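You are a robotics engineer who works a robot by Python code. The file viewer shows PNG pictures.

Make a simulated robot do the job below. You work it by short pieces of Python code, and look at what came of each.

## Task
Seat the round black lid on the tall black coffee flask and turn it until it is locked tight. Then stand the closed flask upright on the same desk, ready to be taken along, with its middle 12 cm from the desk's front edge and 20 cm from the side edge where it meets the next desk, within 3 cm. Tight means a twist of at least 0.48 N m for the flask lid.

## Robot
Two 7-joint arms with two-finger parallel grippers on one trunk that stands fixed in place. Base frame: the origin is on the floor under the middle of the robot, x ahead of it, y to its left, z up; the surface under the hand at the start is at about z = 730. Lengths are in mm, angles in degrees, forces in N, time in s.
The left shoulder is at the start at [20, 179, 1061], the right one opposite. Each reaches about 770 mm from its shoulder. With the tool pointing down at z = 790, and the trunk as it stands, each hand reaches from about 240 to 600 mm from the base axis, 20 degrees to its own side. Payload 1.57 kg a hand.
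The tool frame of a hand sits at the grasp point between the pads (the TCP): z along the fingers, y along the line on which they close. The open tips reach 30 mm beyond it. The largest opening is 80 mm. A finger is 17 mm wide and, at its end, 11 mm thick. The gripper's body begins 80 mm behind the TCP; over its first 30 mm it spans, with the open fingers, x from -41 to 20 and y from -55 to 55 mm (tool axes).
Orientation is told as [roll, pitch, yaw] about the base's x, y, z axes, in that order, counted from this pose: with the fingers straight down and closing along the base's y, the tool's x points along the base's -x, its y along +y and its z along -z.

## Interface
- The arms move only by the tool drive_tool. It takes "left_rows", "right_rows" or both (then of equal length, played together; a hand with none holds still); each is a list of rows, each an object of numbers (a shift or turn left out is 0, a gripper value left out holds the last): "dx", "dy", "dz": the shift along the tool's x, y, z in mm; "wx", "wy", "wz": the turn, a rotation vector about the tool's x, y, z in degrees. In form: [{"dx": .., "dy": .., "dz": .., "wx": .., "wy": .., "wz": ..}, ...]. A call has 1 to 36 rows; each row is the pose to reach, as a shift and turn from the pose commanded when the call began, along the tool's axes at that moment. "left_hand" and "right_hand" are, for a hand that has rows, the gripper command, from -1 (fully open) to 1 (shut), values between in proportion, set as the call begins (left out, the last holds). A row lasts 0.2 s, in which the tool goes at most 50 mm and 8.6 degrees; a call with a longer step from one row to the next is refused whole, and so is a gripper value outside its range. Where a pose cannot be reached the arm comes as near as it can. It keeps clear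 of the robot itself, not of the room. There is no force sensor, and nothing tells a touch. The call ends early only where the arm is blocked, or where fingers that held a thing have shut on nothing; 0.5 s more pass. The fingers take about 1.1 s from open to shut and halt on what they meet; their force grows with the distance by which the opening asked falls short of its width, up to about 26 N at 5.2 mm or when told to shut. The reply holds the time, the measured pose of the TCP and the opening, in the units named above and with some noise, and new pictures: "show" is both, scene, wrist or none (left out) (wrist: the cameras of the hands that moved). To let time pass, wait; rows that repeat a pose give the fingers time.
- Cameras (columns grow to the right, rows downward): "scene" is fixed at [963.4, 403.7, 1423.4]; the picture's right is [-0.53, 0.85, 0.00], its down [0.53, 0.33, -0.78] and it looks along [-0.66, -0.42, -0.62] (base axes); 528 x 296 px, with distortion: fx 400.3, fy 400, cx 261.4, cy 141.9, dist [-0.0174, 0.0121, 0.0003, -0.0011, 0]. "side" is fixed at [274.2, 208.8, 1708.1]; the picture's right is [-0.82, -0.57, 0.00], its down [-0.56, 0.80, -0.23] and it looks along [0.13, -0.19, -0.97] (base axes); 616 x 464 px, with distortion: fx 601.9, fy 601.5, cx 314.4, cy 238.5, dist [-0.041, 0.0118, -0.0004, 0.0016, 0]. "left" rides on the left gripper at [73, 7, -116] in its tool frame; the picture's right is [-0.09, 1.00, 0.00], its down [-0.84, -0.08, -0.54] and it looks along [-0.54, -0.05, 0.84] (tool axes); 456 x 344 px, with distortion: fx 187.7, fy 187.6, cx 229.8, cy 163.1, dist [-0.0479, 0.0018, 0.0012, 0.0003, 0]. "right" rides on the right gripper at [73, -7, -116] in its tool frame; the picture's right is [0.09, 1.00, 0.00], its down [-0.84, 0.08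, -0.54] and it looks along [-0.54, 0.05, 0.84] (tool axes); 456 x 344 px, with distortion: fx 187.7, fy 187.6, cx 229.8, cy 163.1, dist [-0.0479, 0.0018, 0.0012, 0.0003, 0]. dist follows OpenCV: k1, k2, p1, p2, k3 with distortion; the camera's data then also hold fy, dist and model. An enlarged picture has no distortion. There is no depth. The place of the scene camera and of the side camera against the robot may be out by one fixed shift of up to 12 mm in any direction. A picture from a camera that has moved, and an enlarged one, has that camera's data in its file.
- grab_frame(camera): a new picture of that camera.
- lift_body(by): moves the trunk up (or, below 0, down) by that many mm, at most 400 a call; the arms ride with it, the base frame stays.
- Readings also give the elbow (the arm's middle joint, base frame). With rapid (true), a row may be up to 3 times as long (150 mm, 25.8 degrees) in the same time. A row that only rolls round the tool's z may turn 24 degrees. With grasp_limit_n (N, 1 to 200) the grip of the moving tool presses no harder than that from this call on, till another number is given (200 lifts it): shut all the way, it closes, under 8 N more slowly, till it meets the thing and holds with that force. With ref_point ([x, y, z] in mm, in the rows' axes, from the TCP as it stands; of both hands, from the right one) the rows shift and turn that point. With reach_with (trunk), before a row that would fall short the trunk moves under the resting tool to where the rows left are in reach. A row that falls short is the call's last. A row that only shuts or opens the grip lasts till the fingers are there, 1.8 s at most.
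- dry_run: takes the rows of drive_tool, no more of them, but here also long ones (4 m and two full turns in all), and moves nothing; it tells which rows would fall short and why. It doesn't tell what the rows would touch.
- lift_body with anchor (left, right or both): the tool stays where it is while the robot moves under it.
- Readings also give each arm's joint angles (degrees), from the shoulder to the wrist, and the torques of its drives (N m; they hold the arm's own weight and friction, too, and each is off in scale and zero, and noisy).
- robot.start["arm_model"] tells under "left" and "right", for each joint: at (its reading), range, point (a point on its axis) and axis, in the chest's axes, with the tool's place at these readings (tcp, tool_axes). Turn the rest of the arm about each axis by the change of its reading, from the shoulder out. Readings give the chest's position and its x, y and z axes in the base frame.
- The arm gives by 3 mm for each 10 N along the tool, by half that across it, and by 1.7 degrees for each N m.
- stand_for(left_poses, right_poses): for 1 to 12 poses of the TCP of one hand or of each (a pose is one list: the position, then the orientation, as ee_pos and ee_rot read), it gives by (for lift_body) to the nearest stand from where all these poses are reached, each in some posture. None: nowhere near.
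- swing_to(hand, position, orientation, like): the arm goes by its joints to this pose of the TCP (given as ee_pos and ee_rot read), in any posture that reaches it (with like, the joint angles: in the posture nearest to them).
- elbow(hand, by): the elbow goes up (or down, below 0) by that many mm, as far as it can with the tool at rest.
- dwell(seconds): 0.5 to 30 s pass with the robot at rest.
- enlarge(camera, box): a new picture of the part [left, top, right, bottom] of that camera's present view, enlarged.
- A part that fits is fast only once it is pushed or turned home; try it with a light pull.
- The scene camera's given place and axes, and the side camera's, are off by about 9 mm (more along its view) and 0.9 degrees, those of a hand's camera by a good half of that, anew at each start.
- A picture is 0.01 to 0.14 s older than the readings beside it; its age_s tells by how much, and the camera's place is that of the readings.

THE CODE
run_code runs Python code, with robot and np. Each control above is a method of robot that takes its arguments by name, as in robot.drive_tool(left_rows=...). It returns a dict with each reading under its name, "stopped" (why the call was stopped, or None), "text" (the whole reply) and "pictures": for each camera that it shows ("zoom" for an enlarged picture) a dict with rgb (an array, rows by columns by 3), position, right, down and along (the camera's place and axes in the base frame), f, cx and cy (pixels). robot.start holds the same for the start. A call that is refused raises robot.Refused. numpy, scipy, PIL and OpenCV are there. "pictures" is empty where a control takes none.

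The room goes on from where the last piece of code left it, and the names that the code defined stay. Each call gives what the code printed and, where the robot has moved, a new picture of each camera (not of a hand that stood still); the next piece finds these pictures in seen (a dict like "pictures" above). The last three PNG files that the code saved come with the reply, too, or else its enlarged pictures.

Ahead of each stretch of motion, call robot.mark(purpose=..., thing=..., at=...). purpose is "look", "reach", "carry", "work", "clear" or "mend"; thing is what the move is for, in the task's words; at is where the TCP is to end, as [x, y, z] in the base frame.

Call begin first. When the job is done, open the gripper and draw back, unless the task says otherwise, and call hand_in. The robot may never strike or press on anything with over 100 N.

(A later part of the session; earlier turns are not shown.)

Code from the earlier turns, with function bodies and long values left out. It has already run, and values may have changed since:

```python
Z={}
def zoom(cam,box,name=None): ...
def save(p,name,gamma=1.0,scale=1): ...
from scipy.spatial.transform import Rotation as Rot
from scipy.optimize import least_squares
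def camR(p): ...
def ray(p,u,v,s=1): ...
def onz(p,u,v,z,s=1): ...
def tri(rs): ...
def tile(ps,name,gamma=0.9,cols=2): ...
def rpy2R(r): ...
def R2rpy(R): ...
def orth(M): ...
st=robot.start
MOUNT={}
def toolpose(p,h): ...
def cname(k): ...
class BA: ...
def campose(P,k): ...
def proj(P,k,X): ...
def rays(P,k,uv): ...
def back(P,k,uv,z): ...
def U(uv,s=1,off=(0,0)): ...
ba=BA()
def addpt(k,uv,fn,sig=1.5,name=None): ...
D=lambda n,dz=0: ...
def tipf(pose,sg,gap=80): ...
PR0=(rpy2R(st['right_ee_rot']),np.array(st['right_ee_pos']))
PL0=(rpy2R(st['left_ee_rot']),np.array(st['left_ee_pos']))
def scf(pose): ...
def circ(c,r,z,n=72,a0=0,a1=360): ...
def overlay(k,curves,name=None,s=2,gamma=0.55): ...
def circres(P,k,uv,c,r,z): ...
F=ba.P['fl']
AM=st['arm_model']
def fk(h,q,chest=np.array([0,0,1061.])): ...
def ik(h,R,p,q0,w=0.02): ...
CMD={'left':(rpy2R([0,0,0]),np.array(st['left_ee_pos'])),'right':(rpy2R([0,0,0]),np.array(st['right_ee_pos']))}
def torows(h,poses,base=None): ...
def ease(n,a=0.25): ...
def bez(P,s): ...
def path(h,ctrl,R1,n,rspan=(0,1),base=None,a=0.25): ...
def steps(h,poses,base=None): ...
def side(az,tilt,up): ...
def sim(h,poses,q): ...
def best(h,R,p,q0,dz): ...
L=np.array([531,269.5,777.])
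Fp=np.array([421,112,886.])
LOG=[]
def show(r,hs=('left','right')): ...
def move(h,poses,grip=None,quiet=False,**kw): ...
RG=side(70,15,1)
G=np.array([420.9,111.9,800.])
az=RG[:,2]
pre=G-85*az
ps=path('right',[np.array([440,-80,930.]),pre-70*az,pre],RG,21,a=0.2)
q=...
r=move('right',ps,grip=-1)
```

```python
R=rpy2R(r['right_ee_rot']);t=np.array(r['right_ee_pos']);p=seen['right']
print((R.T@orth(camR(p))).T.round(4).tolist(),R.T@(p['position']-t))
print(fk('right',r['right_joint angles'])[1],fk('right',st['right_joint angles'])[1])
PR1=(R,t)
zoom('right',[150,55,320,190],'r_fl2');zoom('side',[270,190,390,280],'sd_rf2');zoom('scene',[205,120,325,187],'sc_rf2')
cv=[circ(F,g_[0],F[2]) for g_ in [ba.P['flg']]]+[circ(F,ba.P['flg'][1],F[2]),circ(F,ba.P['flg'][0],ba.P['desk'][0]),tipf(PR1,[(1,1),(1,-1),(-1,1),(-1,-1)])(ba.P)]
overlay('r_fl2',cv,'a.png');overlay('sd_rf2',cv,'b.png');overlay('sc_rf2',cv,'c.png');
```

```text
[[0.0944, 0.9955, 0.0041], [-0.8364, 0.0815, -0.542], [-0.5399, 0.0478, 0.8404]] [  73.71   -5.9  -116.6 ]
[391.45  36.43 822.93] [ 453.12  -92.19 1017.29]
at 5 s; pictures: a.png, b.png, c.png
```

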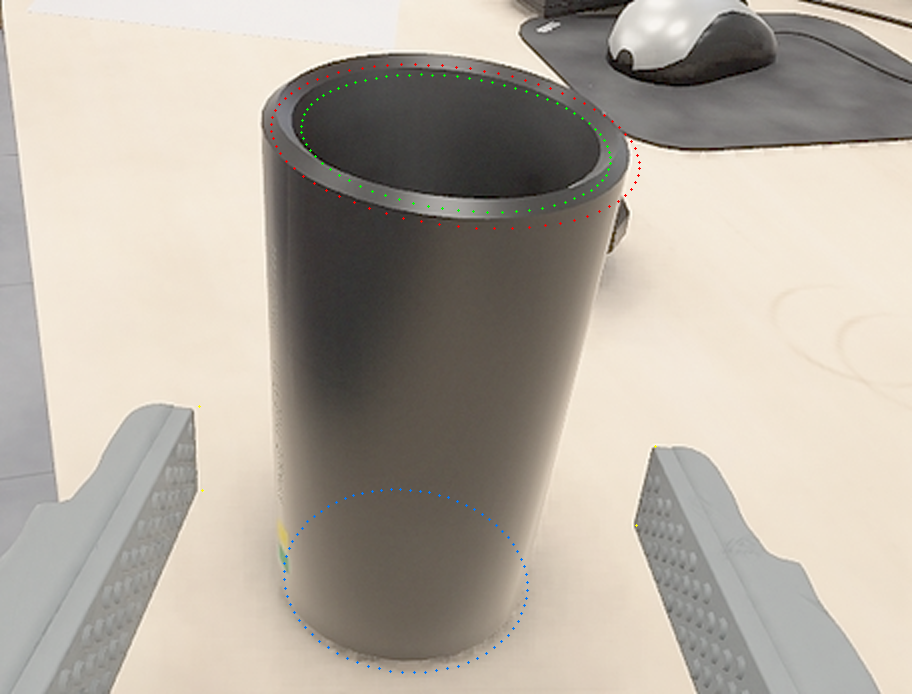

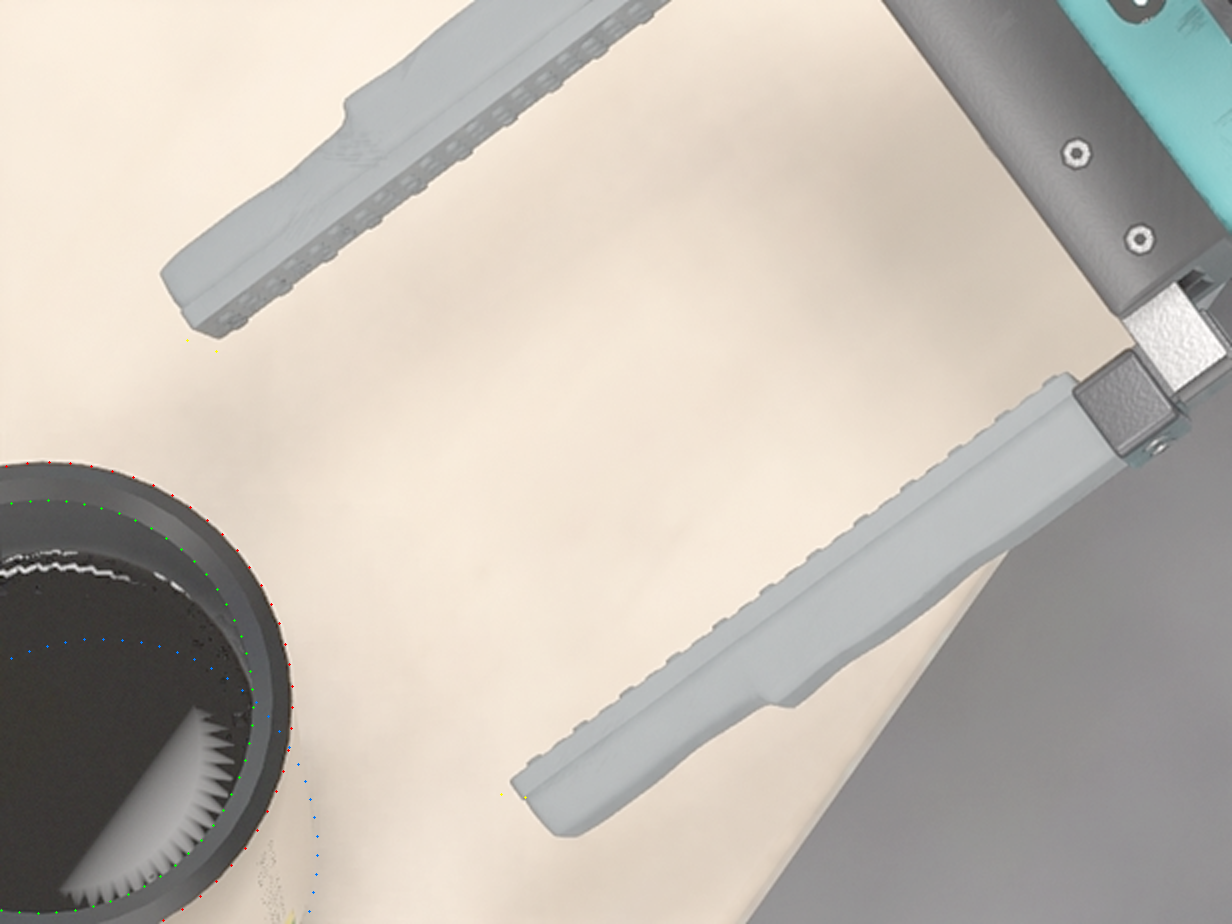

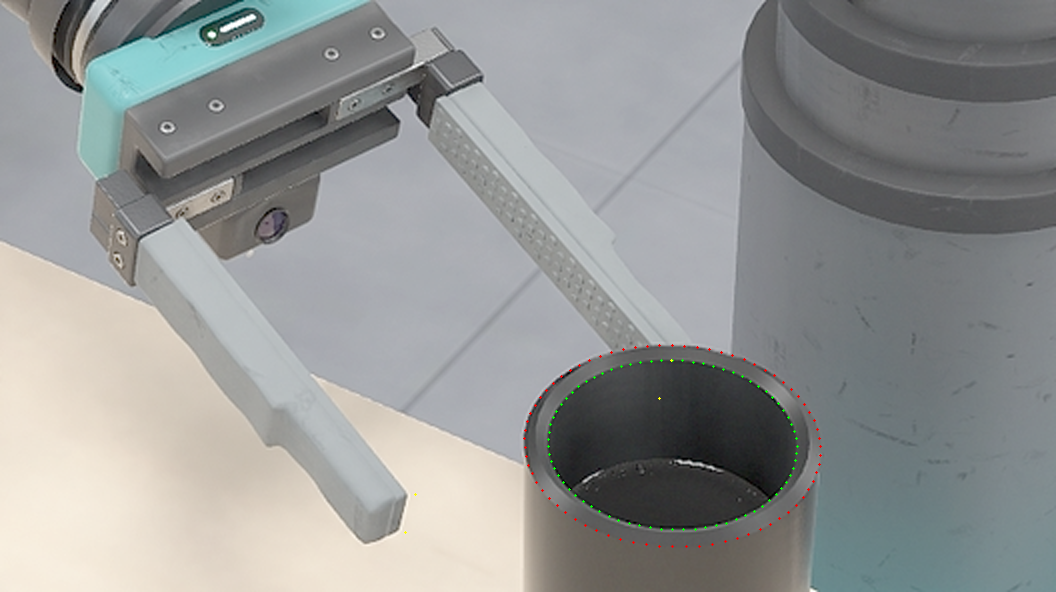

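```python
TP={'R0':('right',PR0),'L0':('left',PL0)}
def newstop(tag,h,pose,sp=0.8,sr=0.2):
    TP[tag]=(h,pose);ba.par('pose_'+tag,np.zeros(6),np.array([sp]*3+[sr]*3))
newstop('R0','right',PR0);newstop('L0','left',PL0);newstop('R1','right',PR1)
for k in Z:
    if k.startswith('l_'):Z[k]['tag']='L0'
    if k.startswith('r_'):Z[k]['tag']='R0'
Z['r_fl2']['tag']='R1'
def tp(P,tag):
    c=P.get('_c')
    if c is not None and tag in c: return c[tag]
    R,t=TP[tag][1];d=P['pose_'+tag];r=(Rot.from_rotvec(np.radians(d[3:])).as_matrix()@R,t+d[:3])
    if c is not None:c[tag]=r
    return r
def campose(P,k):
    c=P.get('_c');p=Z[k];key=(cname(k),p.get('tag'))
    if c is not None and key in c: return c[key]
    d=P['cam_'+cname(k)]
    if 'tag' in p:
        Rt,t=tp(P,p['tag']);M=MOUNT[cname(k)];R=Rt@M[0];o=t+Rt@M[1]
    else:
        if 'Ro' not in p: p['Ro']=orth(camR(p))
        R=p['Ro'];o=np.array(p['position'])
    r=(R@Rot.from_rotvec(np.radians(d[3:])).as_matrix(),o+R@d[:3])
    if c is not None: c[key]=r
    return r
def tipf(tag,sg,gap=80):
    sg=np.array(sg,float)
    def f(P):
        R,t=tp(P,tag);return t+np.c_[sg[:,0]*P['tip'][0],sg[:,1]*(P['tip'][1]+(gap-80)/2),np.ones(len(sg))*P['tip'][2]]@R.T
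    return f
def scf(tag,idx=(0,1,2,3)):
    def f(P):
        R,t=tp(P,tag);s=P['screw'];return t+np.array([[s[0],y,s[3]] for y in(-s[2],-s[1],s[1],s[2])])[list(idx)]@R.T
    return f
ba.obs=[o for o in ba.obs if o[0] not in('l_f1','l_f2','r_f1','r_f2','sc_rf','sd_rf','sc_lf','l_hand','r_hand')]
addpt('l_f1',U([(274,103),(306,222)]),tipf('L0',[(1,-1),(-1,-1)]),2)
addpt('l_f2',U([(597,105),(594,232)],off=(456,0)),tipf('L0',[(1,1),(-1,1)]),np.array([[2,2],[3,10]]))
addpt('r_f1',U([(291,453),(296,578)],off=(0,347)),tipf('R0',[(1,-1),(-1,-1)]),2)
addpt('r_f2',U([(625,450),(596,569)],off=(456,347)),tipf('R0',[(1,1),(-1,1)]),2)
addpt('sc_rf',U([(145,166),(179,144)]),tipf('R0',[(-1,-1),(1,-1)]),4)
addpt('sd_rf',U([(1007,54),(1073,96)],off=(616,0)),tipf('R0',[(-1,-1),(1,-1)]),5)
addpt('sd_rf',U([(987,52),(937,119)],off=(616,0)),scf('R0',(2,3)),1.5,'sd_rfs')
addpt('sc_lf',U([(86,616),(401,708)],off=(0,462)),tipf('L0',[(-1,-1),(-1,1)]),4)
addpt('l_hand',U([(129,469),(245,464),(541,450),(668,443)],2),scf('L0'),0.7)
addpt('r_hand',U([(199,411),(320,416),(603,429),(715,435)],2),scf('R0'),0.7)
addpt('sd_rf2',U([(193,328),(217,339),(509,781)],2),tipf('R1',[(1,1),(-1,1),(1,-1)]),1.5)
addpt('sd_rf2',U([(1140,239),(1076,153)],2),scf('R1',(0,1)),1,'sd_rf2s')
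addpt('sc_rf2',U([(377,34),(331,54),(216,105),(167,127)],2),scf('R1'),0.7,'sc_rf2s')
addpt('sc_rf2',U([(407,492),(399,531)],2),tipf('R1',[(1,1),(-1,1)]),1.5)
def addrim(k,s,o,i,fl='fl',sig=0.8):
    if o: ba.obs.append((k+'o',lambda P,uv=U(o,s):circres(P,k,uv,P[fl],P['flg'][0],P[fl][2])/sig))
    if i: ba.obs.append((k+'i',lambda P,uv=U(i,s):circres(P,k,uv,P[fl],P['flg'][1],P[fl][2]-P['flg'][2])/sig))
addrim('r_fl2',2,[(262,118),(410,53),(630,158),(490,218)],[(292,120),(420,68),(600,150),(480,198)],sig=1.2)
ba.solve()
```

```text
cam_scene [-1.35 -0.09  6.35 -0.14  0.15 -0.  ] +- [2.44 1.99 2.31 0.13 0.16 0.1 ]
cam_side [-1.96  0.94  6.68 -0.62 -0.32 -0.24] +- [1.92 1.45 2.37 0.1  0.14 0.12]
cam_left [ 4.77 -1.23 -5.06  0.19  0.16  0.04] +- [0.21 0.66 0.94 0.16 0.09 0.12]
cam_right [-0.71  0.88 -8.28  0.56  0.24  0.26] +- [0.2  0.66 0.94 0.16 0.09 0.11]
desk [730.05] +- [1.08]
st1 [ 730.63 -155.31] +- [1.22 1.26]
st2 [730.77 -45.04] +- [1.17 1.08]
ri1 [621.35 160.43] +- [0.99 0.84]
ri2 [676.17 193.35] +- [1.27 1.07]
co [ 331.42 -308.59] +- [1.26 1.72]
tip [ 8.3  40.84 29.78] +- [0.11 0.15 0.8 ]
screw [ 20.05  18.43  33.6  -89.38] +- [0.37 0.12 0.18 0.96]
lid [530.8  269.56 759.47 -11.95] +- [0.88 0.8  0.91 0.14]
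lidg [31.01 34.54  3.74 12.81] +- [0.11 0.11 0.2  0.26]
fl [420.49 112.41 854.98] +- [0.61 0.61 0.76]
flg [34.84 29.28 -0.02] +- [0.11 0.11 0.24]
pose_R0 [-0.81  0.37  0.45  0.06  0.02  0.04] +- [0.66 0.75 0.62 0.1  0.14 0.14]
pose_L0 [ 0.32  0.31 -0.46  0.02  0.08  0.01] +- [0.68 0.72 0.68 0.11 0.15 0.14]
pose_R1 [ 0.43 -0.72  0.05  0.07 -0.06  0.13] +- [0.61 0.71 0.65 0.17 0.17 0.13]
{'sc_st': 0.2, 'sc_st2': 0.5, 'sd_st': 0.1, 'sd_st2': 0.4, 'r_st': 0.1, 'r_st2': 0.2, 'l_st': 0.1, 'sc_ri': 0.4, 'sd_ri': 0.4, 'r_ri': 0.4, 'l_ri': 0.5, 'sd_ri2': 1.1, 'r_ri2': 1.3, 'l_ri2': 0.6, 'sc_co': 0.1, 'sd_co': 0.3, 'r_co': 0.2, 'sd_lid0': 0.3, 'sd_lid1': 0.4, 'sd_lid2': 0.8, 'sc_lid0': 0.4, 'sc_lid1': 0.3, 'sc_lid2': 0.6, 'r_lid0': 0.7, 'r_lid1': 0.8, 'r_lid2': 0.8, 'l_lid0': 0.4, 'l_lid1': 0.4, 'l_lid2': 0.4, 'sd_flo': 0.5, 'sd_fli': 0.6, 'sc_flo': 0.2, 'sc_fli': 0.1, 'l_flo': 0.3, 'l_fli': 0.5, 'r_flo': 0.2, 'r_fli': 0.4, 'l_f1': 0.2, 'l_f2': 0.1, 'r_f1': 0.2, 'r_f2': 0.3, 'sc_rf': 0.2, 'sd_rf': 0.1, 'sd_rfs': 0.3, 'sc_lf': 0.3, 'l_hand': 0.2, 'r_hand': 0.4, 'sd_rf2': 0.6, 'sd_rf2s': 0.2, 'sc_rf2s': 0.2, 'sc_rf2': 0.7, 'r_fl2o': 0.6, 'r_fl2i': 0.7}
at 5 s; pictures: none, as the robot has not moved
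```

```python
OFF={'right':tp(ba.P,'R1')[1]-CMD['right'][1]}
G=np.r_[ba.P['fl'][:2],800.5]-OFF['right'];print(G)
robot.mark(purpose="reach",thing="tall black coffee flask",at=G.round(1).tolist())
r=move('right',path('right',[G],RG,6,a=0.35))
r=move('right',[CMD['right']],grip=1)
```

```text
[421.08 111.48 799.75]
t 6.2 stopped None chest [-0.2, -0.3, 1060.4]
right [419.6, 113.1, 801.6] [0.4, 75.1, -109.8] gap 79.8 
  q [46.9, 31.9, -75.3, 100.4, -103.3, 12.8, -24.6] 
  tau [10.82, 0.37, 5.0, 3.06, 0.05, -0.54, 0.29] elbow [215.8, -306.8, 887.4] 
  cmd [421.08 111.48 799.75] [   0.   75. -110.]
t 7.3 stopped None chest [-0.2, -0.4, 1060.4]
right [419.7, 112.8, 801.5] [0.1, 75.0, -110.0] gap 69.6 
  q [46.8, 31.9, -75.2, 100.4, -103.3, 12.8, -24.6] 
  tau [11.36, 0.21, 4.63, 3.33, 0.14, -0.62, 0.27] elbow [215.8, -306.8, 887.4] 
  cmd [421.08 111.48 799.75] [   0.   75. -110.]
at 7 s; pictures: scene, right, side
```

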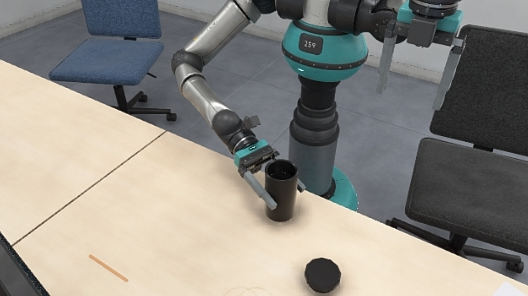

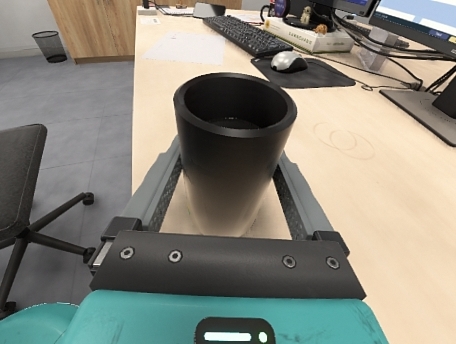

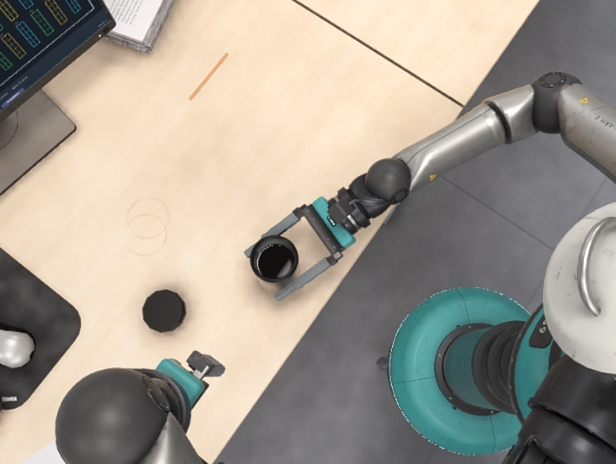

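```python
newstop('R2','right',(rpy2R(r['right_ee_rot']),np.array(r['right_ee_pos'])))
zoom('right',[155,50,315,170],'r_fl3')['tag']='R2';zoom('side',[224,226,324,301],'sd_fl3');zoom('scene',[190,100,340,225],'sc_fl3')
F=ba.P['fl'];g=ba.P['flg']
cv=[circ(F,g[0],F[2]),circ(F,g[1],F[2]),circ(F,g[0],ba.P['desk'][0])]
overlay('r_fl3',cv,'a.png');overlay('sd_fl3',cv,'b.png',1.5)
o=campose(ba.P,'r_fl3')[1];print(o)
overlay('sc_fl3',cv+[np.array([o-[4,10,0]+[0,0,10*i] for i in range(7)])],'c.png');
q0=np.array(st['left_joint angles']);p0=np.array(st['left_ee_pos'])
for zz in(860,900,940):
  for q3 in(-70,-90,-110,-130):
    pe=np.array([531,269.5,zz]);q,e=ik('left',rpy2R([0,0,105]),pe,np.array([95,37,q3,56,91,-95,124.]),w=np.array([.001,.001,1,.001,.001,.001,.001]))
    T=np.array([fk('left',q0*(1-s)+s*q)[1] for s in np.linspace(0,1,41)]);d=(pe-p0)/np.linalg.norm(pe-p0)
    print(zz,q.round(),'dev',np.linalg.norm(np.cross(T-p0,d),axis=1).max().round(),'sink',(zz-T[:,2].min()).round())
```

```text
[379.69  22.12 908.19]
860 [ 82.  36. -70.  57.  76. -99. 124.] dev 250.0 sink 45.0
860 [ 91.  37. -90.  57.  90. -91. 125.] dev 242.0 sink 51.0
860 [ 100.   36. -110.   57.  105.  -83.  124.] dev 233.0 sink 60.0
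860 [ 108.   32. -130.   57.  120.  -75.  120.] dev 222.0 sink 73.0
900 [  86.   36.  -70.   56.   77. -103.  123.] dev 249.0 sink 59.0
900 [ 95.  37. -90.  56.  92. -95. 124.] dev 241.0 sink 66.0
900 [ 104.   36. -110.   56.  106.  -87.  123.] dev 233.0 sink 75.0
900 [ 113.   32. -130.   56.  122.  -80.  120.] dev 223.0 sink 89.0
940 [  91.   34.  -70.   53.   78. -107.  122.] dev 250.0 sink 78.0
940 [100.  35. -90.  53.  93. -99. 123.] dev 242.0 sink 84.0
940 [ 108.   34. -110.   53.  108.  -92.  122.] dev 234.0 sink 95.0
940 [ 116.   30. -130.   53.  123.  -84.  118.] dev 226.0 sink 108.0
at 7 s; pictures: a.png, b.png, c.png
```

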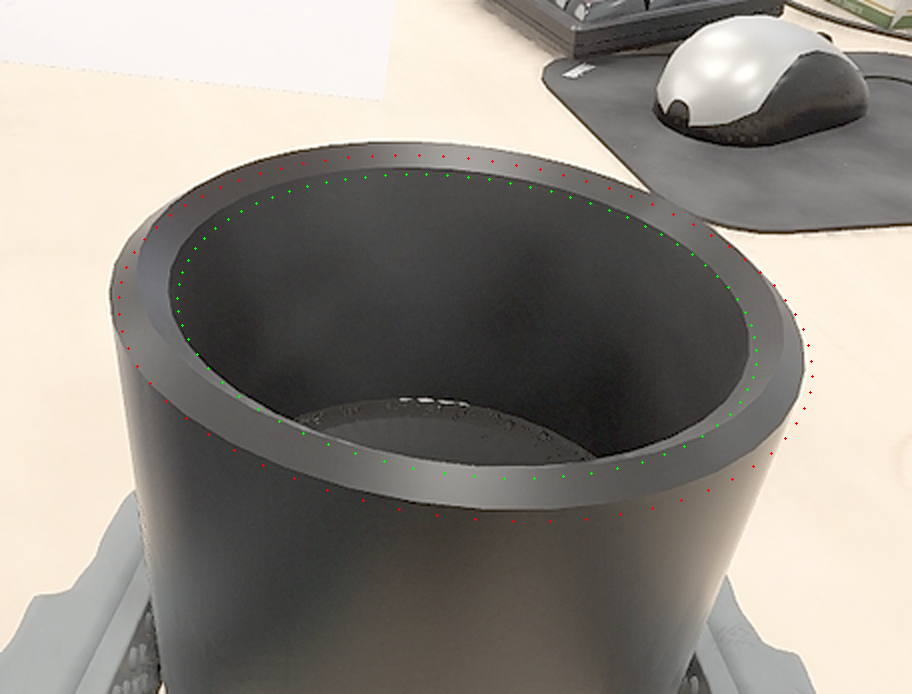

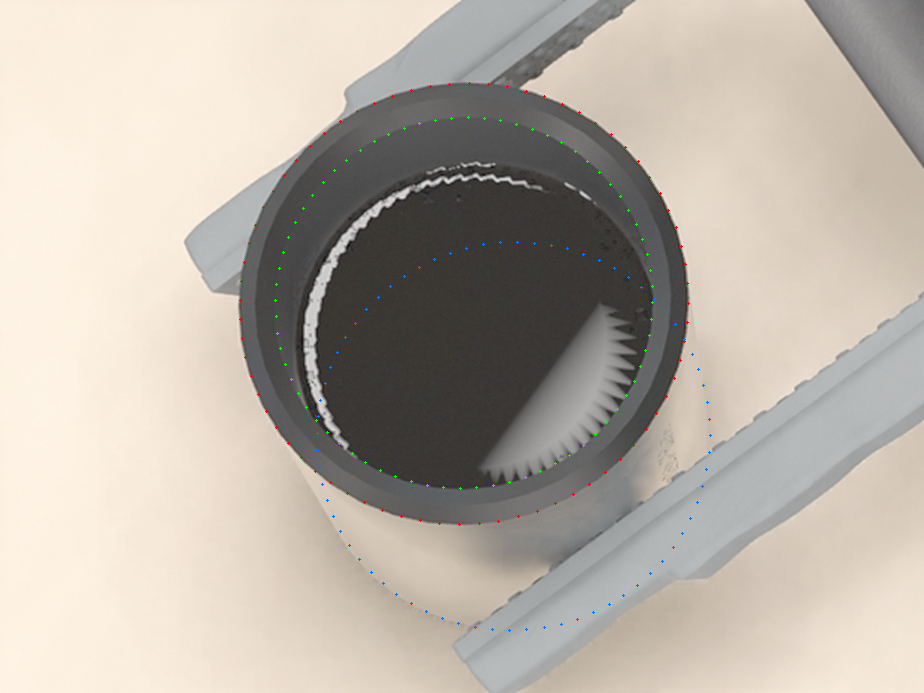

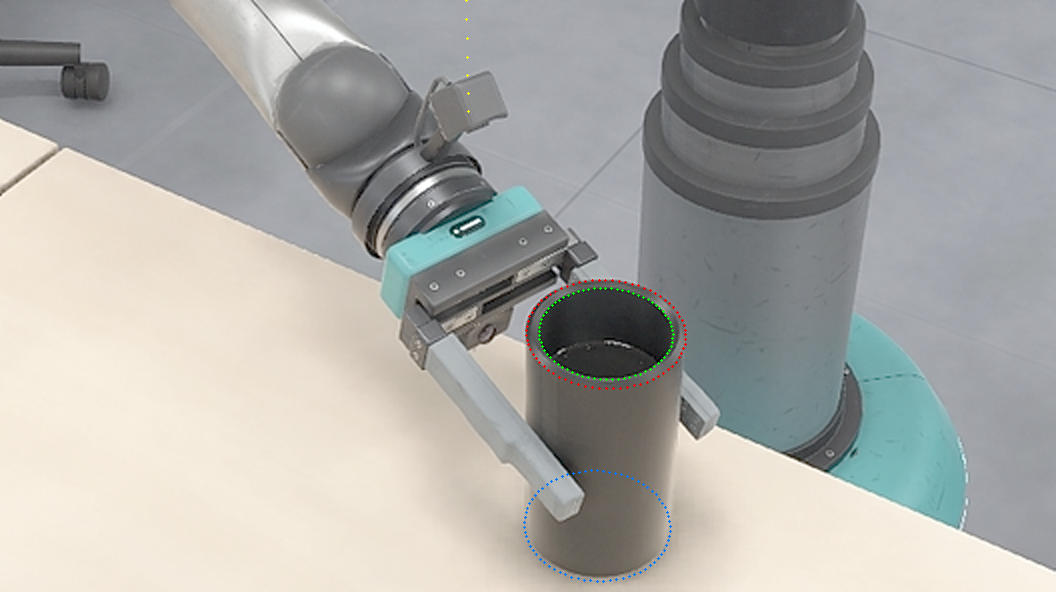

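```python
addrim('r_fl3',2,[(110,295),(804,360),(540,510),(260,455)],[(169,285),(420,168),(749,335),(520,465)],sig=2)
robot.mark(purpose="reach",thing="round black lid",at=[530.8,269.6,778.0])
try:
    r=robot.swing_to(hand='left',position=[530.8,269.6,855],orientation=[0,0,105],like=[91,37,-90,57,90,-91,125])
    CMD['left']=(rpy2R([0,0,105]),np.array([530.8,269.6,855]));print(r['text'])
except robot.Refused as e: print('refused',e)
```

```text
time_s: 11.3
left_ee_pos: [530.8, 267.6, 855.0]
left_ee_rot: [0.2, 0.0, 104.9]
left_finger_gap: 80.0
left_joint angles: [88.8, 37.3, -86.3, 57.3, 87.6, -92.1, 124.8]
left_joint torques: [12.59, 0.1, 4.33, 1.14, 0.06, 0.02, 0.01]
left_elbow: [271.3, 337.4, 1057.7]
right_ee_pos: [419.8, 112.8, 801.5]
right_ee_rot: [0.1, 75.1, -110.0]
right_finger_gap: 69.6
right_joint angles: [47.6, 32.1, -76.0, 100.5, -103.9, 12.3, -23.4]
right_joint torques: [11.35, 0.82, 4.93, 3.16, 0.23, -0.62, 0.22]
right_elbow: [218.3, -309.5, 891.2]
trunk travel left (down, up): [-114.0, 456.0]
chest position: [-0.2, -0.0, 1060.4]
chest axes: [[1.0, 0.0, 0.0], [0.0, 1.0, 0.0001], [0.0, -0.0001, 1.0]]
at 11 s; pictures: scene, left, side
```

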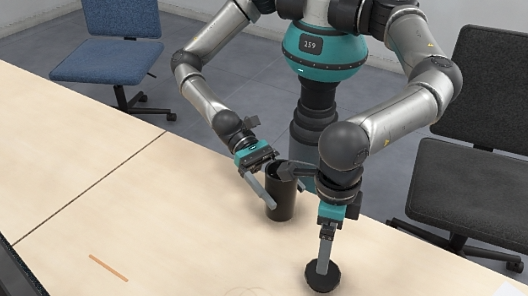

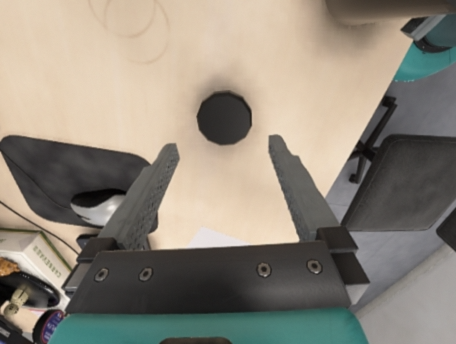

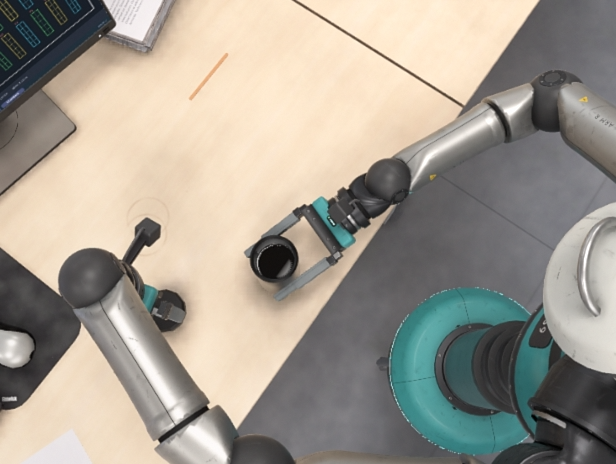

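```python
def stop(tag,h,r): newstop(tag,h,(rpy2R(r[h+'_ee_rot']),np.array(r[h+'_ee_pos'])))
stop('L1','left',r)
zoom('left',[184,88,264,148],'l_lid2')['tag']='L1';zoom('scene',[270,225,380,296],'sc_lid2')
def lidpts(P,L=None):
    L=P['lid'] if L is None else L;g=P['lidg'];a=np.radians(np.arange(12)*30+12+L[3])
    return [np.c_[L[0]+rr*np.cos(a),L[1]+rr*np.sin(a),np.ones(12)*(L[2]-dz)] for rr,dz in((g[0],0),(g[1],g[2]),(g[1],g[3]))]
ALL=[(1,1),(1,-1),(-1,1),(-1,-1)]
overlay('l_lid2',lidpts(ba.P),'a.png');overlay('sc_lid2',lidpts(ba.P)+[tipf('L1',ALL)(ba.P)],'b.png');
```

```text
at 11 s; pictures: a.png, b.png
```

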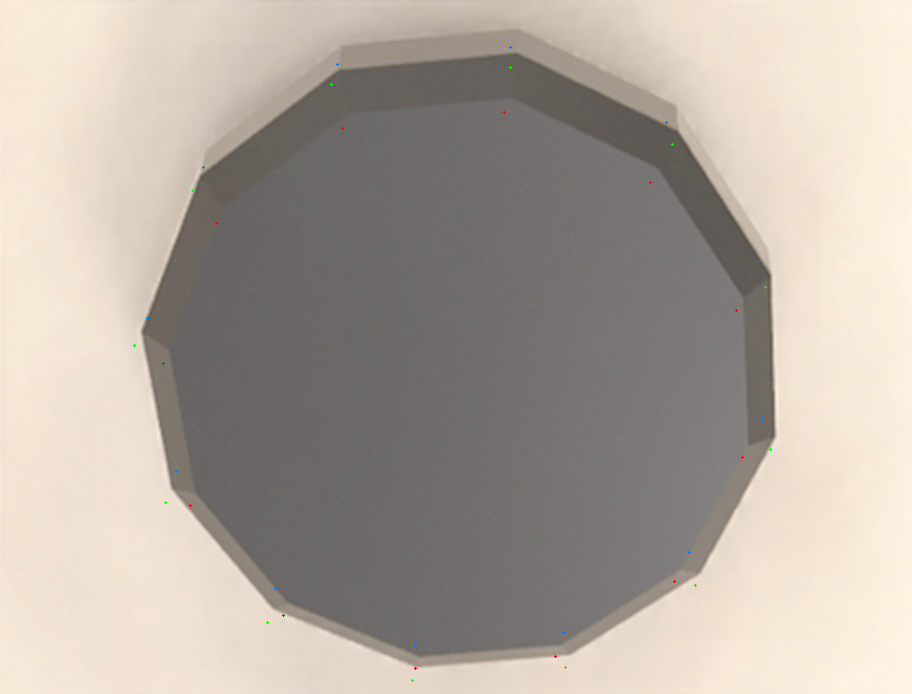

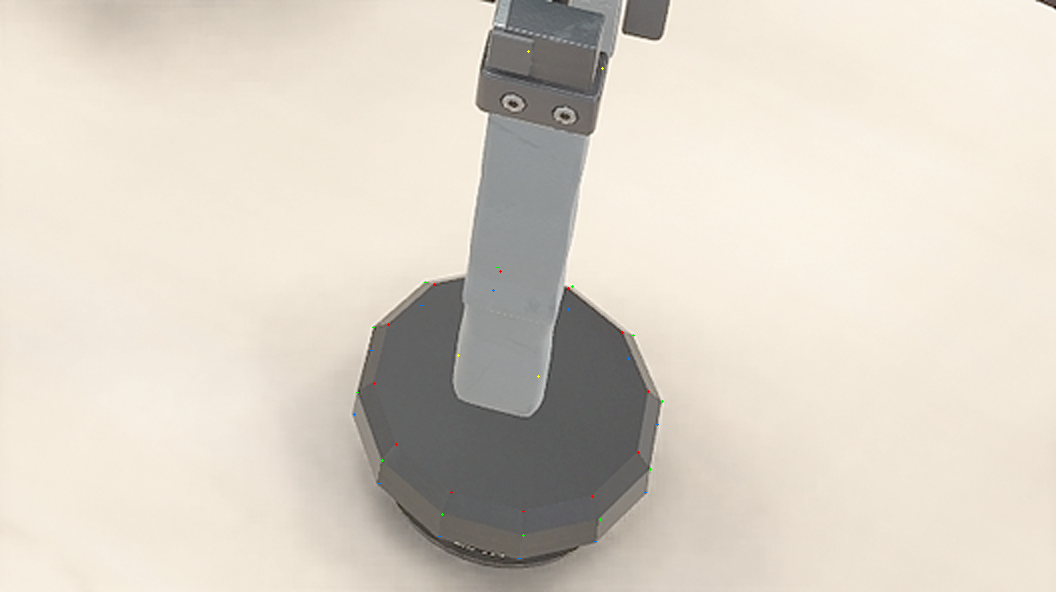

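```python
def addlid(k,s,rings,par='lid',sig=1.5):
    M=lidpts(ba.P,ba.P[par])
    for ri,pts in enumerate(rings):
        if not pts: continue
        uv=U(pts,s);Q=proj(ba.P,k,M[ri]);idx=np.argmin(((uv[:,None]-Q[None])**2).sum(2),1)
        addpt(k,uv,lambda P,ri=ri,idx=idx:lidpts(P,P[par])[ri][idx],sig,k+'_'+str(ri))
addlid('l_lid2',2,[[(349,113),(511,98),(657,167),(743,296),(748,444),(681,568),(562,645),(422,656),(291,603),(197,493),(170,349),(222,207)],[(338,70),(518,53),(679,131),(770,274),(775,437),(700,573),(571,654),(418,667),(274,609),(172,489),(142,331),(200,175)],[(343,46),(518,29),(675,105)]])
ba.solve()
print('true',tp(ba.P,'L1')[1],R2rpy(tp(ba.P,'L1')[0]),'fk',fk('left',r['left_joint angles'],np.array(r['chest position']))[1])
```

```text
cam_scene [-1.37 -0.47  6.98 -0.13  0.15  0.02] +- [2.3  1.94 1.92 0.13 0.16 0.1 ]
cam_side [-2.46  0.88  6.67 -0.61 -0.26 -0.23] +- [1.86 1.43 2.1  0.09 0.12 0.1 ]
cam_left [ 4.79 -0.87 -5.4   0.2   0.14  0.04] +- [0.2  0.55 0.79 0.15 0.09 0.11]
cam_right [-0.7   1.28 -8.62  0.6   0.23  0.26] +- [0.19 0.54 0.8  0.15 0.08 0.1 ]
desk [730.39] +- [0.92]
st1 [ 729.96 -155.72] +- [1.01 1.11]
st2 [730.12 -45.49] +- [0.93 0.94]
ri1 [620.81 159.92] +- [0.71 0.69]
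ri2 [675.56 192.81] +- [1.   0.93]
co [ 330.83 -308.98] +- [1.18 1.55]
tip [ 8.29 40.81 29.21] +- [0.11 0.14 0.66]
screw [ 19.99  18.41  33.56 -89.88] +- [0.35 0.12 0.16 0.79]
lid [530.38 269.05 759.81 -11.98] +- [0.57 0.59 0.72 0.12]
lidg [30.99 34.51  3.77 12.92] +- [0.09 0.1  0.17 0.25]
fl [420.15 112.1  855.41] +- [0.44 0.49 0.61]
flg [34.81 29.27 -0.03] +- [0.1  0.1  0.21]
pose_R0 [-1.12  0.28  0.38  0.02  0.03  0.03] +- [0.63 0.7  0.58 0.09 0.14 0.13]
pose_L0 [ 0.27  0.08 -0.72 -0.    0.12 -0.01] +- [0.63 0.62 0.65 0.11 0.14 0.13]
pose_R1 [ 0.25 -0.52  0.36  0.06 -0.06  0.12] +- [0.48 0.55 0.51 0.16 0.17 0.13]
pose_R2 [ 0.4  -0.55 -0.25  0.06  0.   -0.  ] +- [0.48 0.62 0.55 0.19 0.19 0.2 ]
pose_L1 [ 0.01  0.73  0.21  0.09 -0.02  0.01] +- [0.59 0.63 0.61 0.19 0.18 0.14]
{'sc_st': 0.2, 'sc_st2': 0.5, 'sd_st': 0.2, 'sd_st2': 0.4, 'r_st': 0.1, 'r_st2': 0.2, 'l_st': 0.1, 'sc_ri': 0.4, 'sd_ri': 0.4, 'r_ri': 0.4, 'l_ri': 0.5, 'sd_ri2': 1.1, 'r_ri2': 1.2, 'l_ri2': 0.6, 'sc_co': 0.1, 'sd_co': 0.3, 'r_co': 0.2, 'sd_lid0': 0.3, 'sd_lid1': 0.4, 'sd_lid2': 0.8, 'sc_lid0': 0.3, 'sc_lid1': 0.3, 'sc_lid2': 0.6, 'r_lid0': 0.7, 'r_lid1': 0.8, 'r_lid2': 0.8, 'l_lid0': 0.4, 'l_lid1': 0.4, 'l_lid2': 0.4, 'sd_flo': 0.5, 'sd_fli': 0.6, 'sc_flo': 0.2, 'sc_fli': 0.1, 'l_flo': 0.3, 'l_fli': 0.5, 'r_flo': 0.2, 'r_fli': 0.3, 'l_f1': 0.2, 'l_f2': 0.1, 'r_f1': 0.2, 'r_f2': 0.3, 'sc_rf': 0.2, 'sd_rf': 0.2, 'sd_rfs': 0.3, 'sc_lf': 0.4, 'l_hand': 0.2, 'r_hand': 0.4, 'sd_rf2': 0.5, 'sd_rf2s': 0.2, 'sc_rf2s': 0.2, 'sc_rf2': 0.7, 'r_fl2o': 0.7, 'r_fl2i': 0.7, 'r_fl3o': 0.2, 'r_fl3i': 0.2, 'l_lid2_0': 0.3, 'l_lid2_1': 0.3, 'l_lid2_2': 0.8}
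true [530.81 268.33 855.21] [  0.15  -0.08 104.91] fk [530.48 268.18 855.21]
at 11 s; pictures: none, as the robot has not moved
```

```python
OFF['left']=tp(ba.P,'L1')[1]-CMD['left'][1]
RL=rpy2R([0,0,105]);LG=np.r_[ba.P['lid'][:2],778.2]-OFF['left'];print(LG)
robot.mark(purpose="reach",thing="round black lid",at=LG.round(1).tolist())
r=move('left',path('left',[LG],RL,6,a=0.35))
r=move('left',[CMD['left']],grip=1)
stop('L2','left',r)
zoom('left',[160,120,290,218],'l_lid3')['tag']='L2';zoom('scene',[273,240,373,296],'sc_lid3')
cv=lidpts(ba.P)+[tipf('L2',ALL,r['left_finger_gap'])(ba.P)]
overlay('l_lid3',cv,'a.png');overlay('sc_lid3',cv,'b.png');
```

```text
[530.37 270.32 777.99]
t 12.9 stopped None chest [-0.1, 0.1, 1060.5]
left [531.0, 269.3, 777.9] [0.3, 0.0, 104.9] gap 80.0 
  q [80.2, 36.1, -86.2, 54.7, 84.7, -83.9, 123.4] 
  tau [12.22, 1.23, 4.24, 1.27, -0.04, 0.08, 0.05] elbow [267.9, 329.0, 1018.8] 
  cmd [530.37 270.32 777.99] [  0.   0. 105.]
t 14.0 stopped None chest [-0.2, 0.1, 1060.5]
left [531.4, 269.1, 777.9] [0.2, 0.0, 104.9] gap 65.7 
  q [80.2, 36.1, -86.2, 54.5, 84.7, -83.9, 123.4] 
  tau [12.32, 0.08, 4.45, 1.12, 0.02, 0.02, -0.03] elbow [268.1, 327.5, 1017.9] 
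  cmd [530.37 270.32 777.99] [  0.   0. 105.]
at 14 s; pictures: scene, left, side, a.png, b.png
```

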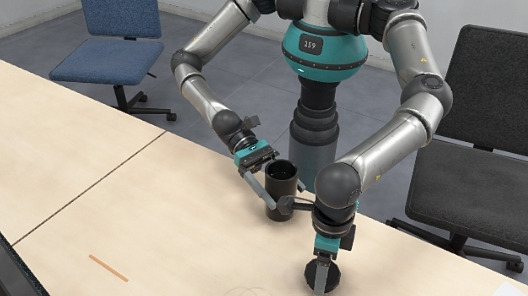

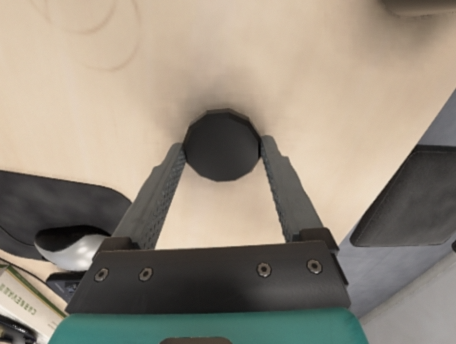

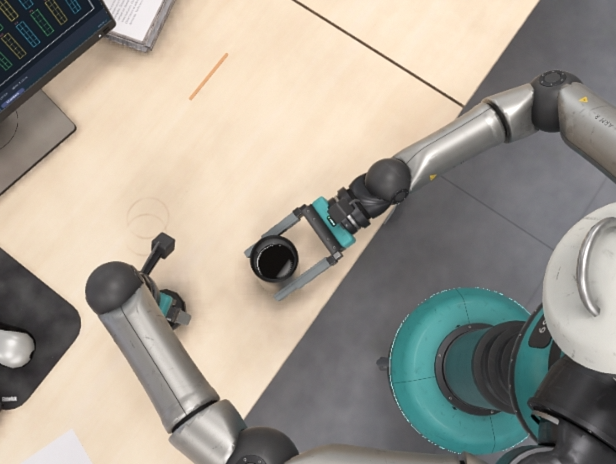

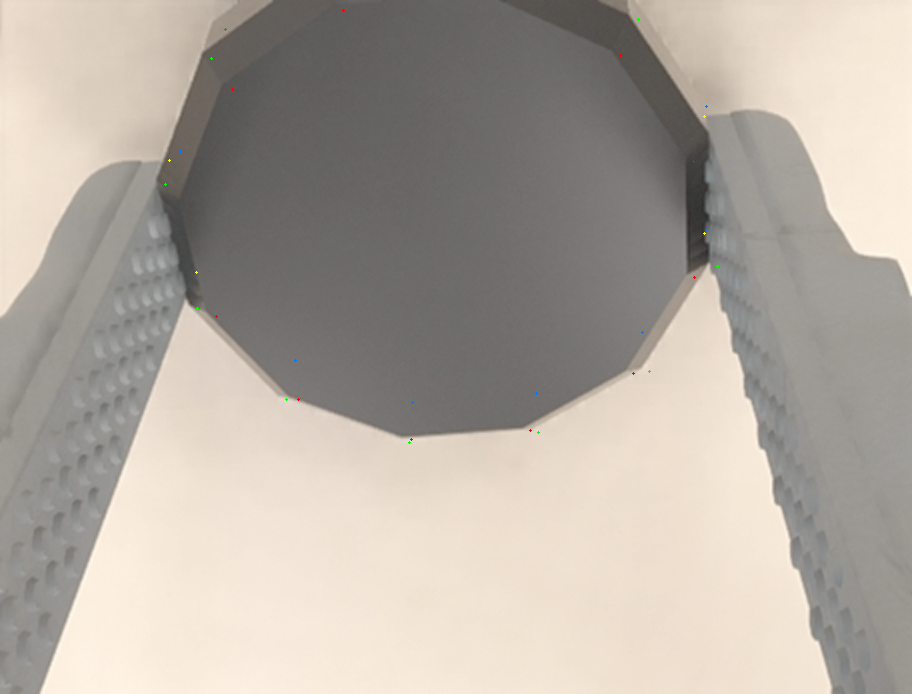

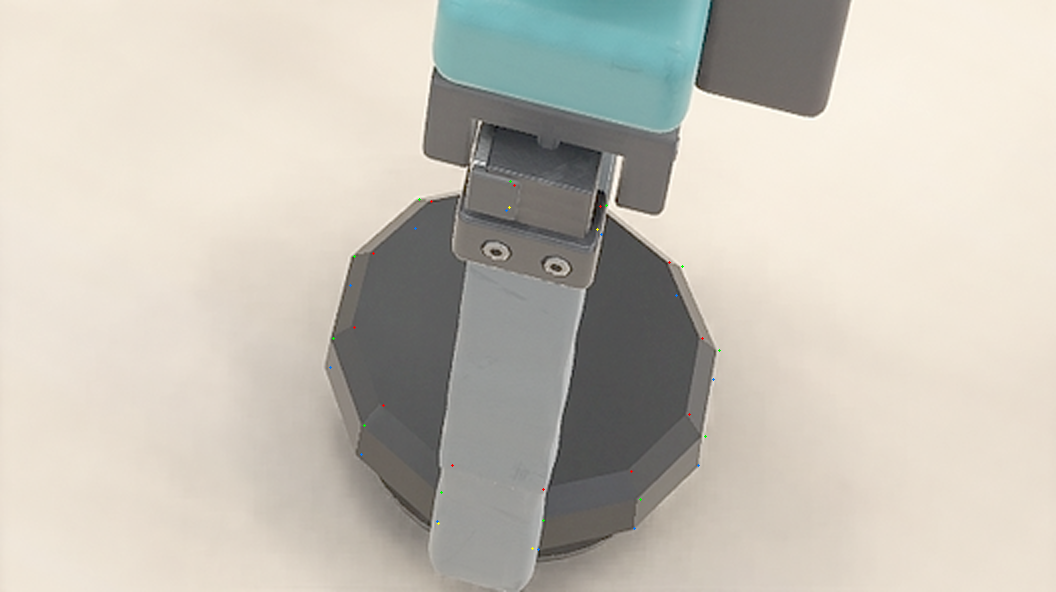

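```python
H=np.array([419.9,113.3,913.])
ps=path('left',[LG+[0,0,150],np.array([435,135,975.]),H],RL,14,a=0.3)
print(steps('left',ps),[(round(np.hypot(*(p[:2]-H[:2]))),round(p[2])) for _,p in ps])
d=robot.dry_run(left_rows=torows('left',ps))['text'];print(d)
if d.startswith('every'):
    robot.mark(purpose="carry",thing="round black lid",at=[420.0,113.0,892.0])
    r=move('left',ps);print([l for l in r['text'].split('\n') if 'allow' in l])
    stop('L3','left',r)
    zoom('right',[140,0,340,150],'r_h')['tag']='R2';zoom('scene',[225,130,345,197],'sc_h');zoom('left',[160,95,290,193],'l_h')['tag']='L3'
    Lh=np.r_[np.array(r['left_ee_pos'])+[-0.5,0.3,-18.2],ba.P['lid'][3]];F=ba.P['fl']
    cv=lidpts(ba.P,Lh)+[circ(F,g[0],F[2])]
    overlay('r_h',cv,'a.png');overlay('sc_h',cv,'b.png');overlay('l_h',cv,'c.png')
```

```text
(np.float64(35.718585931327915), np.float64(0.0)) [(192, 783), (191, 799), (186, 824), (175, 854), (156, 884), (132, 908), (106, 925), (78, 936), (52, 940), (29, 937), (13, 929), (5, 921), (1, 915), (0, 913)]
every row is in reach
t 17.2 stopped None chest [-0.4, 0.5, 1062.1]
left [420.4, 113.2, 913.6] [0.2, 0.0, 104.9] gap 65.7 
  q [93.4, 36.9, -82.5, 97.7, 94.1, -99.2, 166.2] 
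  tau [10.48, -0.87, 5.36, 0.69, -0.08, 0.14, 0.0] elbow [266.3, 331.1, 1075.9] 
  cmd [419.9 113.3 913. ] [  0.   0. 105.]
["left joints allow a turn about the tool's z of: [330.0, 0.0]"]
at 17 s; pictures: scene, left, side, a.png, b.png, c.png
```

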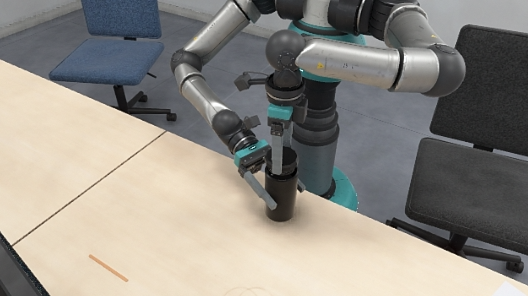

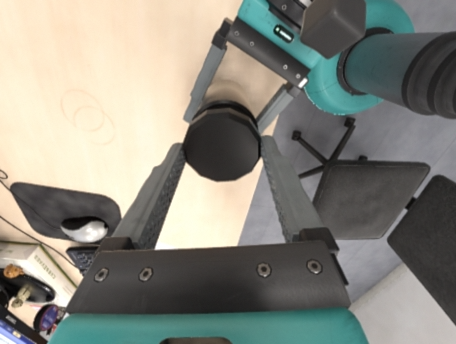

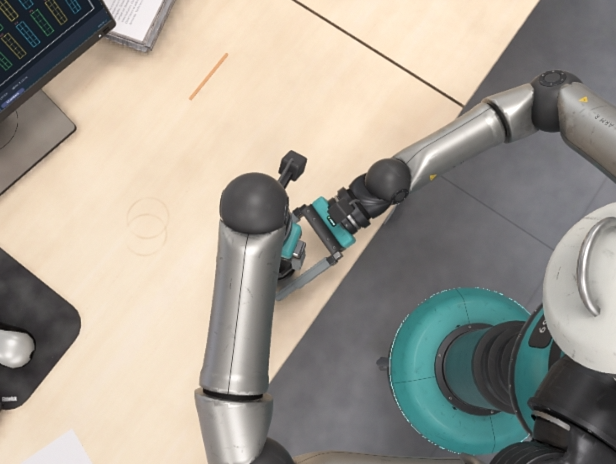

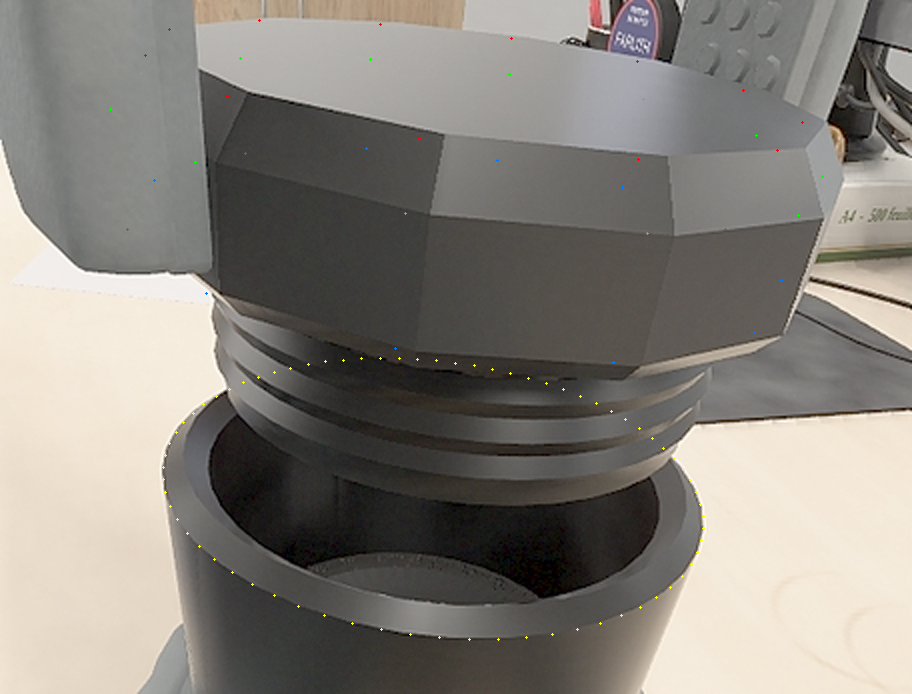

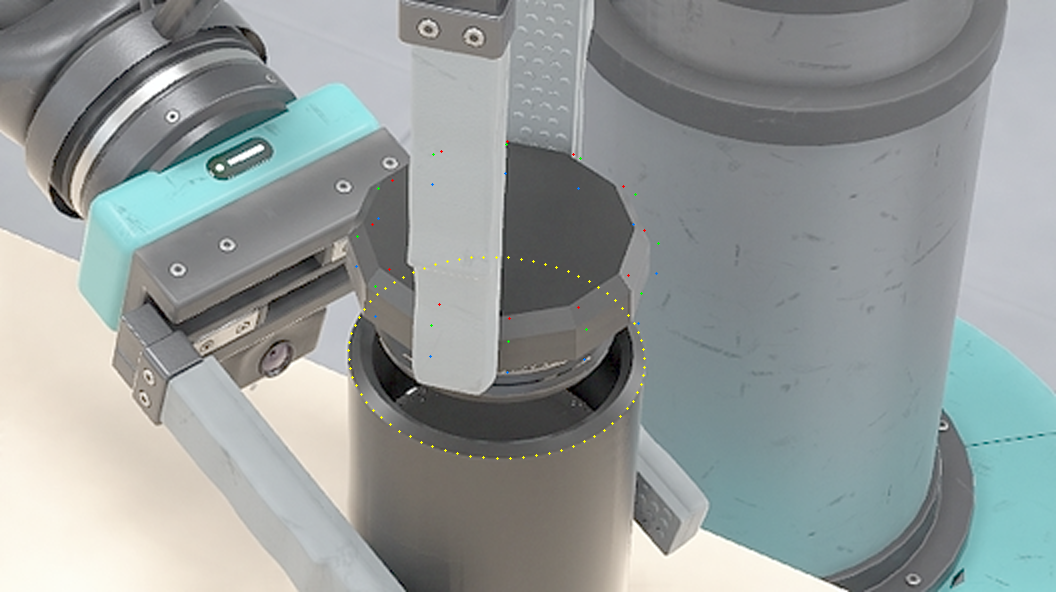

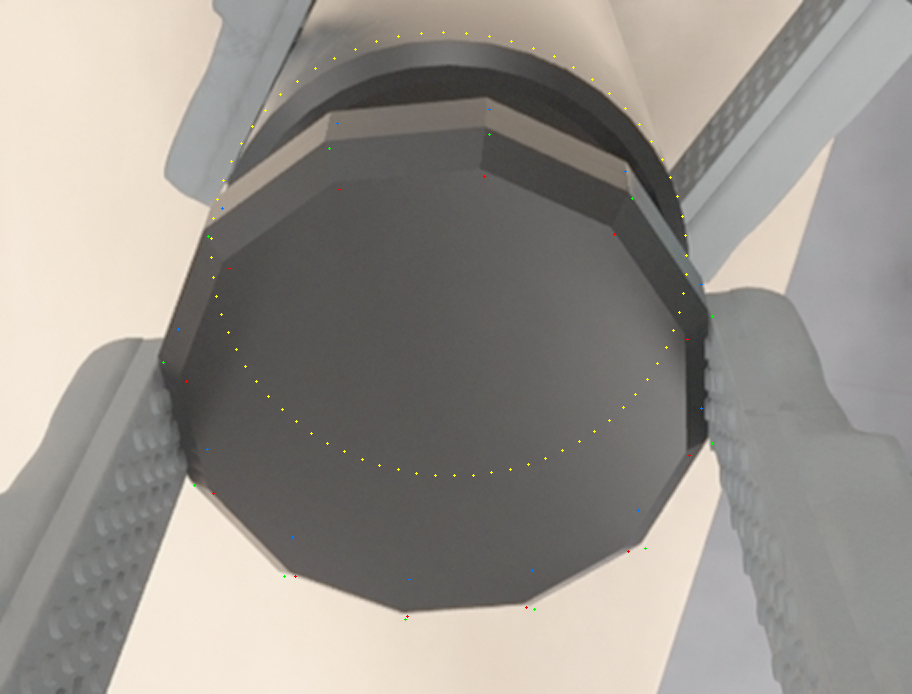

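```python
def lidpts(P,L=None):
    L=P['lid'] if L is None else L;g=P['lidg'];a=np.radians(np.arange(12)*30+12+L[3])
    T=Rot.from_rotvec(np.radians([L[4],L[5],0])).as_matrix() if len(L)>4 else np.eye(3)
    return [np.c_[rr*np.cos(a),rr*np.sin(a),-np.ones(12)*dz]@T.T+L[:3] for rr,dz in((g[0],0),(g[1],g[2]),(g[1],g[3]))]
ba.par('lidH',np.r_[Lh,0,0],10)
def addlid2(k,s,rings,par,sig=1.5,near=False):
    M=lidpts(ba.P,ba.P[par]);o=campose(ba.P,k)[1];c=ba.P[par][:3]
    for ri,pts in enumerate(rings):
        if not pts: continue
        uv=U(pts,s);Q=proj(ba.P,k,M[ri]);d=((uv[:,None]-Q[None])**2).sum(2)
        if near: d+=1e6*(((M[ri]-c)[:,:2]@(o-c)[:2])<0)
        idx=np.argmin(d,1)
        addpt(k,uv,lambda P,ri=ri,idx=idx:lidpts(P,P[par])[ri][idx],sig,k+'_'+str(ri))
addlid2('r_h',2,[[(248,92),(443,134),(668,156),(805,148)],[(219,164),(429,213),(673,235),(823,217)],[(217,290),(418,349),(639,366),(784,335)]],'lidH',1.5,True)
addlid2('sc_h',2,[[(572,153),(618,185),(636,231),(621,277),(573,307),(383,269),(366,223)],[(650,243),(631,296),(577,329),(366,286),(348,236)],[(576,358),(628,324)]],'lidH',1.2)
addlid2('l_h',2,[[(334,182),(481,169),(611,227),(686,338),(687,450),(223,262),(182,375)],[(327,141),(486,127),(631,193),(709,311),(709,438),(641,544),(528,606),(405,614),(283,572),(188,481),(158,358),(203,231)],[(331,113),(486,97),(626,162)]],'lidH',1.5)
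addrim('l_h',2,[(450,41),(340,60),(560,64)],None,sig=1.5)
ba.solve(verbose=False)
for k in('lidH','fl','lidg','pose_L3','pose_R2','desk','co'):print(k,ba.P[k],ba.sd[k])
print({n:round(float(np.sqrt(np.mean(np.square(o(ba.P))))),1) for n,o in ba.obs[-10:]})
print('tcp',tp(ba.P,'L3')[1],R2rpy(tp(ba.P,'L3')[0]))
Lh=ba.P['lidH'];F=ba.P['fl']
cv=lidpts(ba.P,Lh)+[circ(F,g[0],F[2]),circ(Lh,27.5,Lh[2]-29.4),circ(Lh,28.5,Lh[2]-22)]
overlay('r_h',cv,'a.png');
```

```text
lidH [420.71 112.14 895.28 -11.82  -0.95   0.52] [0.42 0.45 0.62 0.22 0.33 0.27]
fl [420.08 112.24 855.38] [0.39 0.44 0.6 ]
lidg [30.97 34.52  3.8  12.81] [0.09 0.09 0.11 0.14]
pose_L3 [ 0.27 -0.33 -0.6  -0.07  0.06  0.04] [0.43 0.47 0.54 0.19 0.19 0.18]
pose_R2 [ 0.34 -0.48 -0.07  0.09 -0.17 -0.1 ] [0.45 0.57 0.5  0.18 0.19 0.2 ]
desk [730.14] [0.89]
co [ 330.82 -308.96] [1.15 1.51]
{'r_h_0': 2.9, 'r_h_1': 0.9, 'r_h_2': 1.3, 'sc_h_0': 0.8, 'sc_h_1': 0.6, 'sc_h_2': 0.7, 'l_h_0': 0.4, 'l_h_1': 0.6, 'l_h_2': 0.8, 'l_ho': 0.6}
tcp [420.67 112.87 913.  ] [  0.28   0.05 104.94]
at 17 s; pictures: a.png
```

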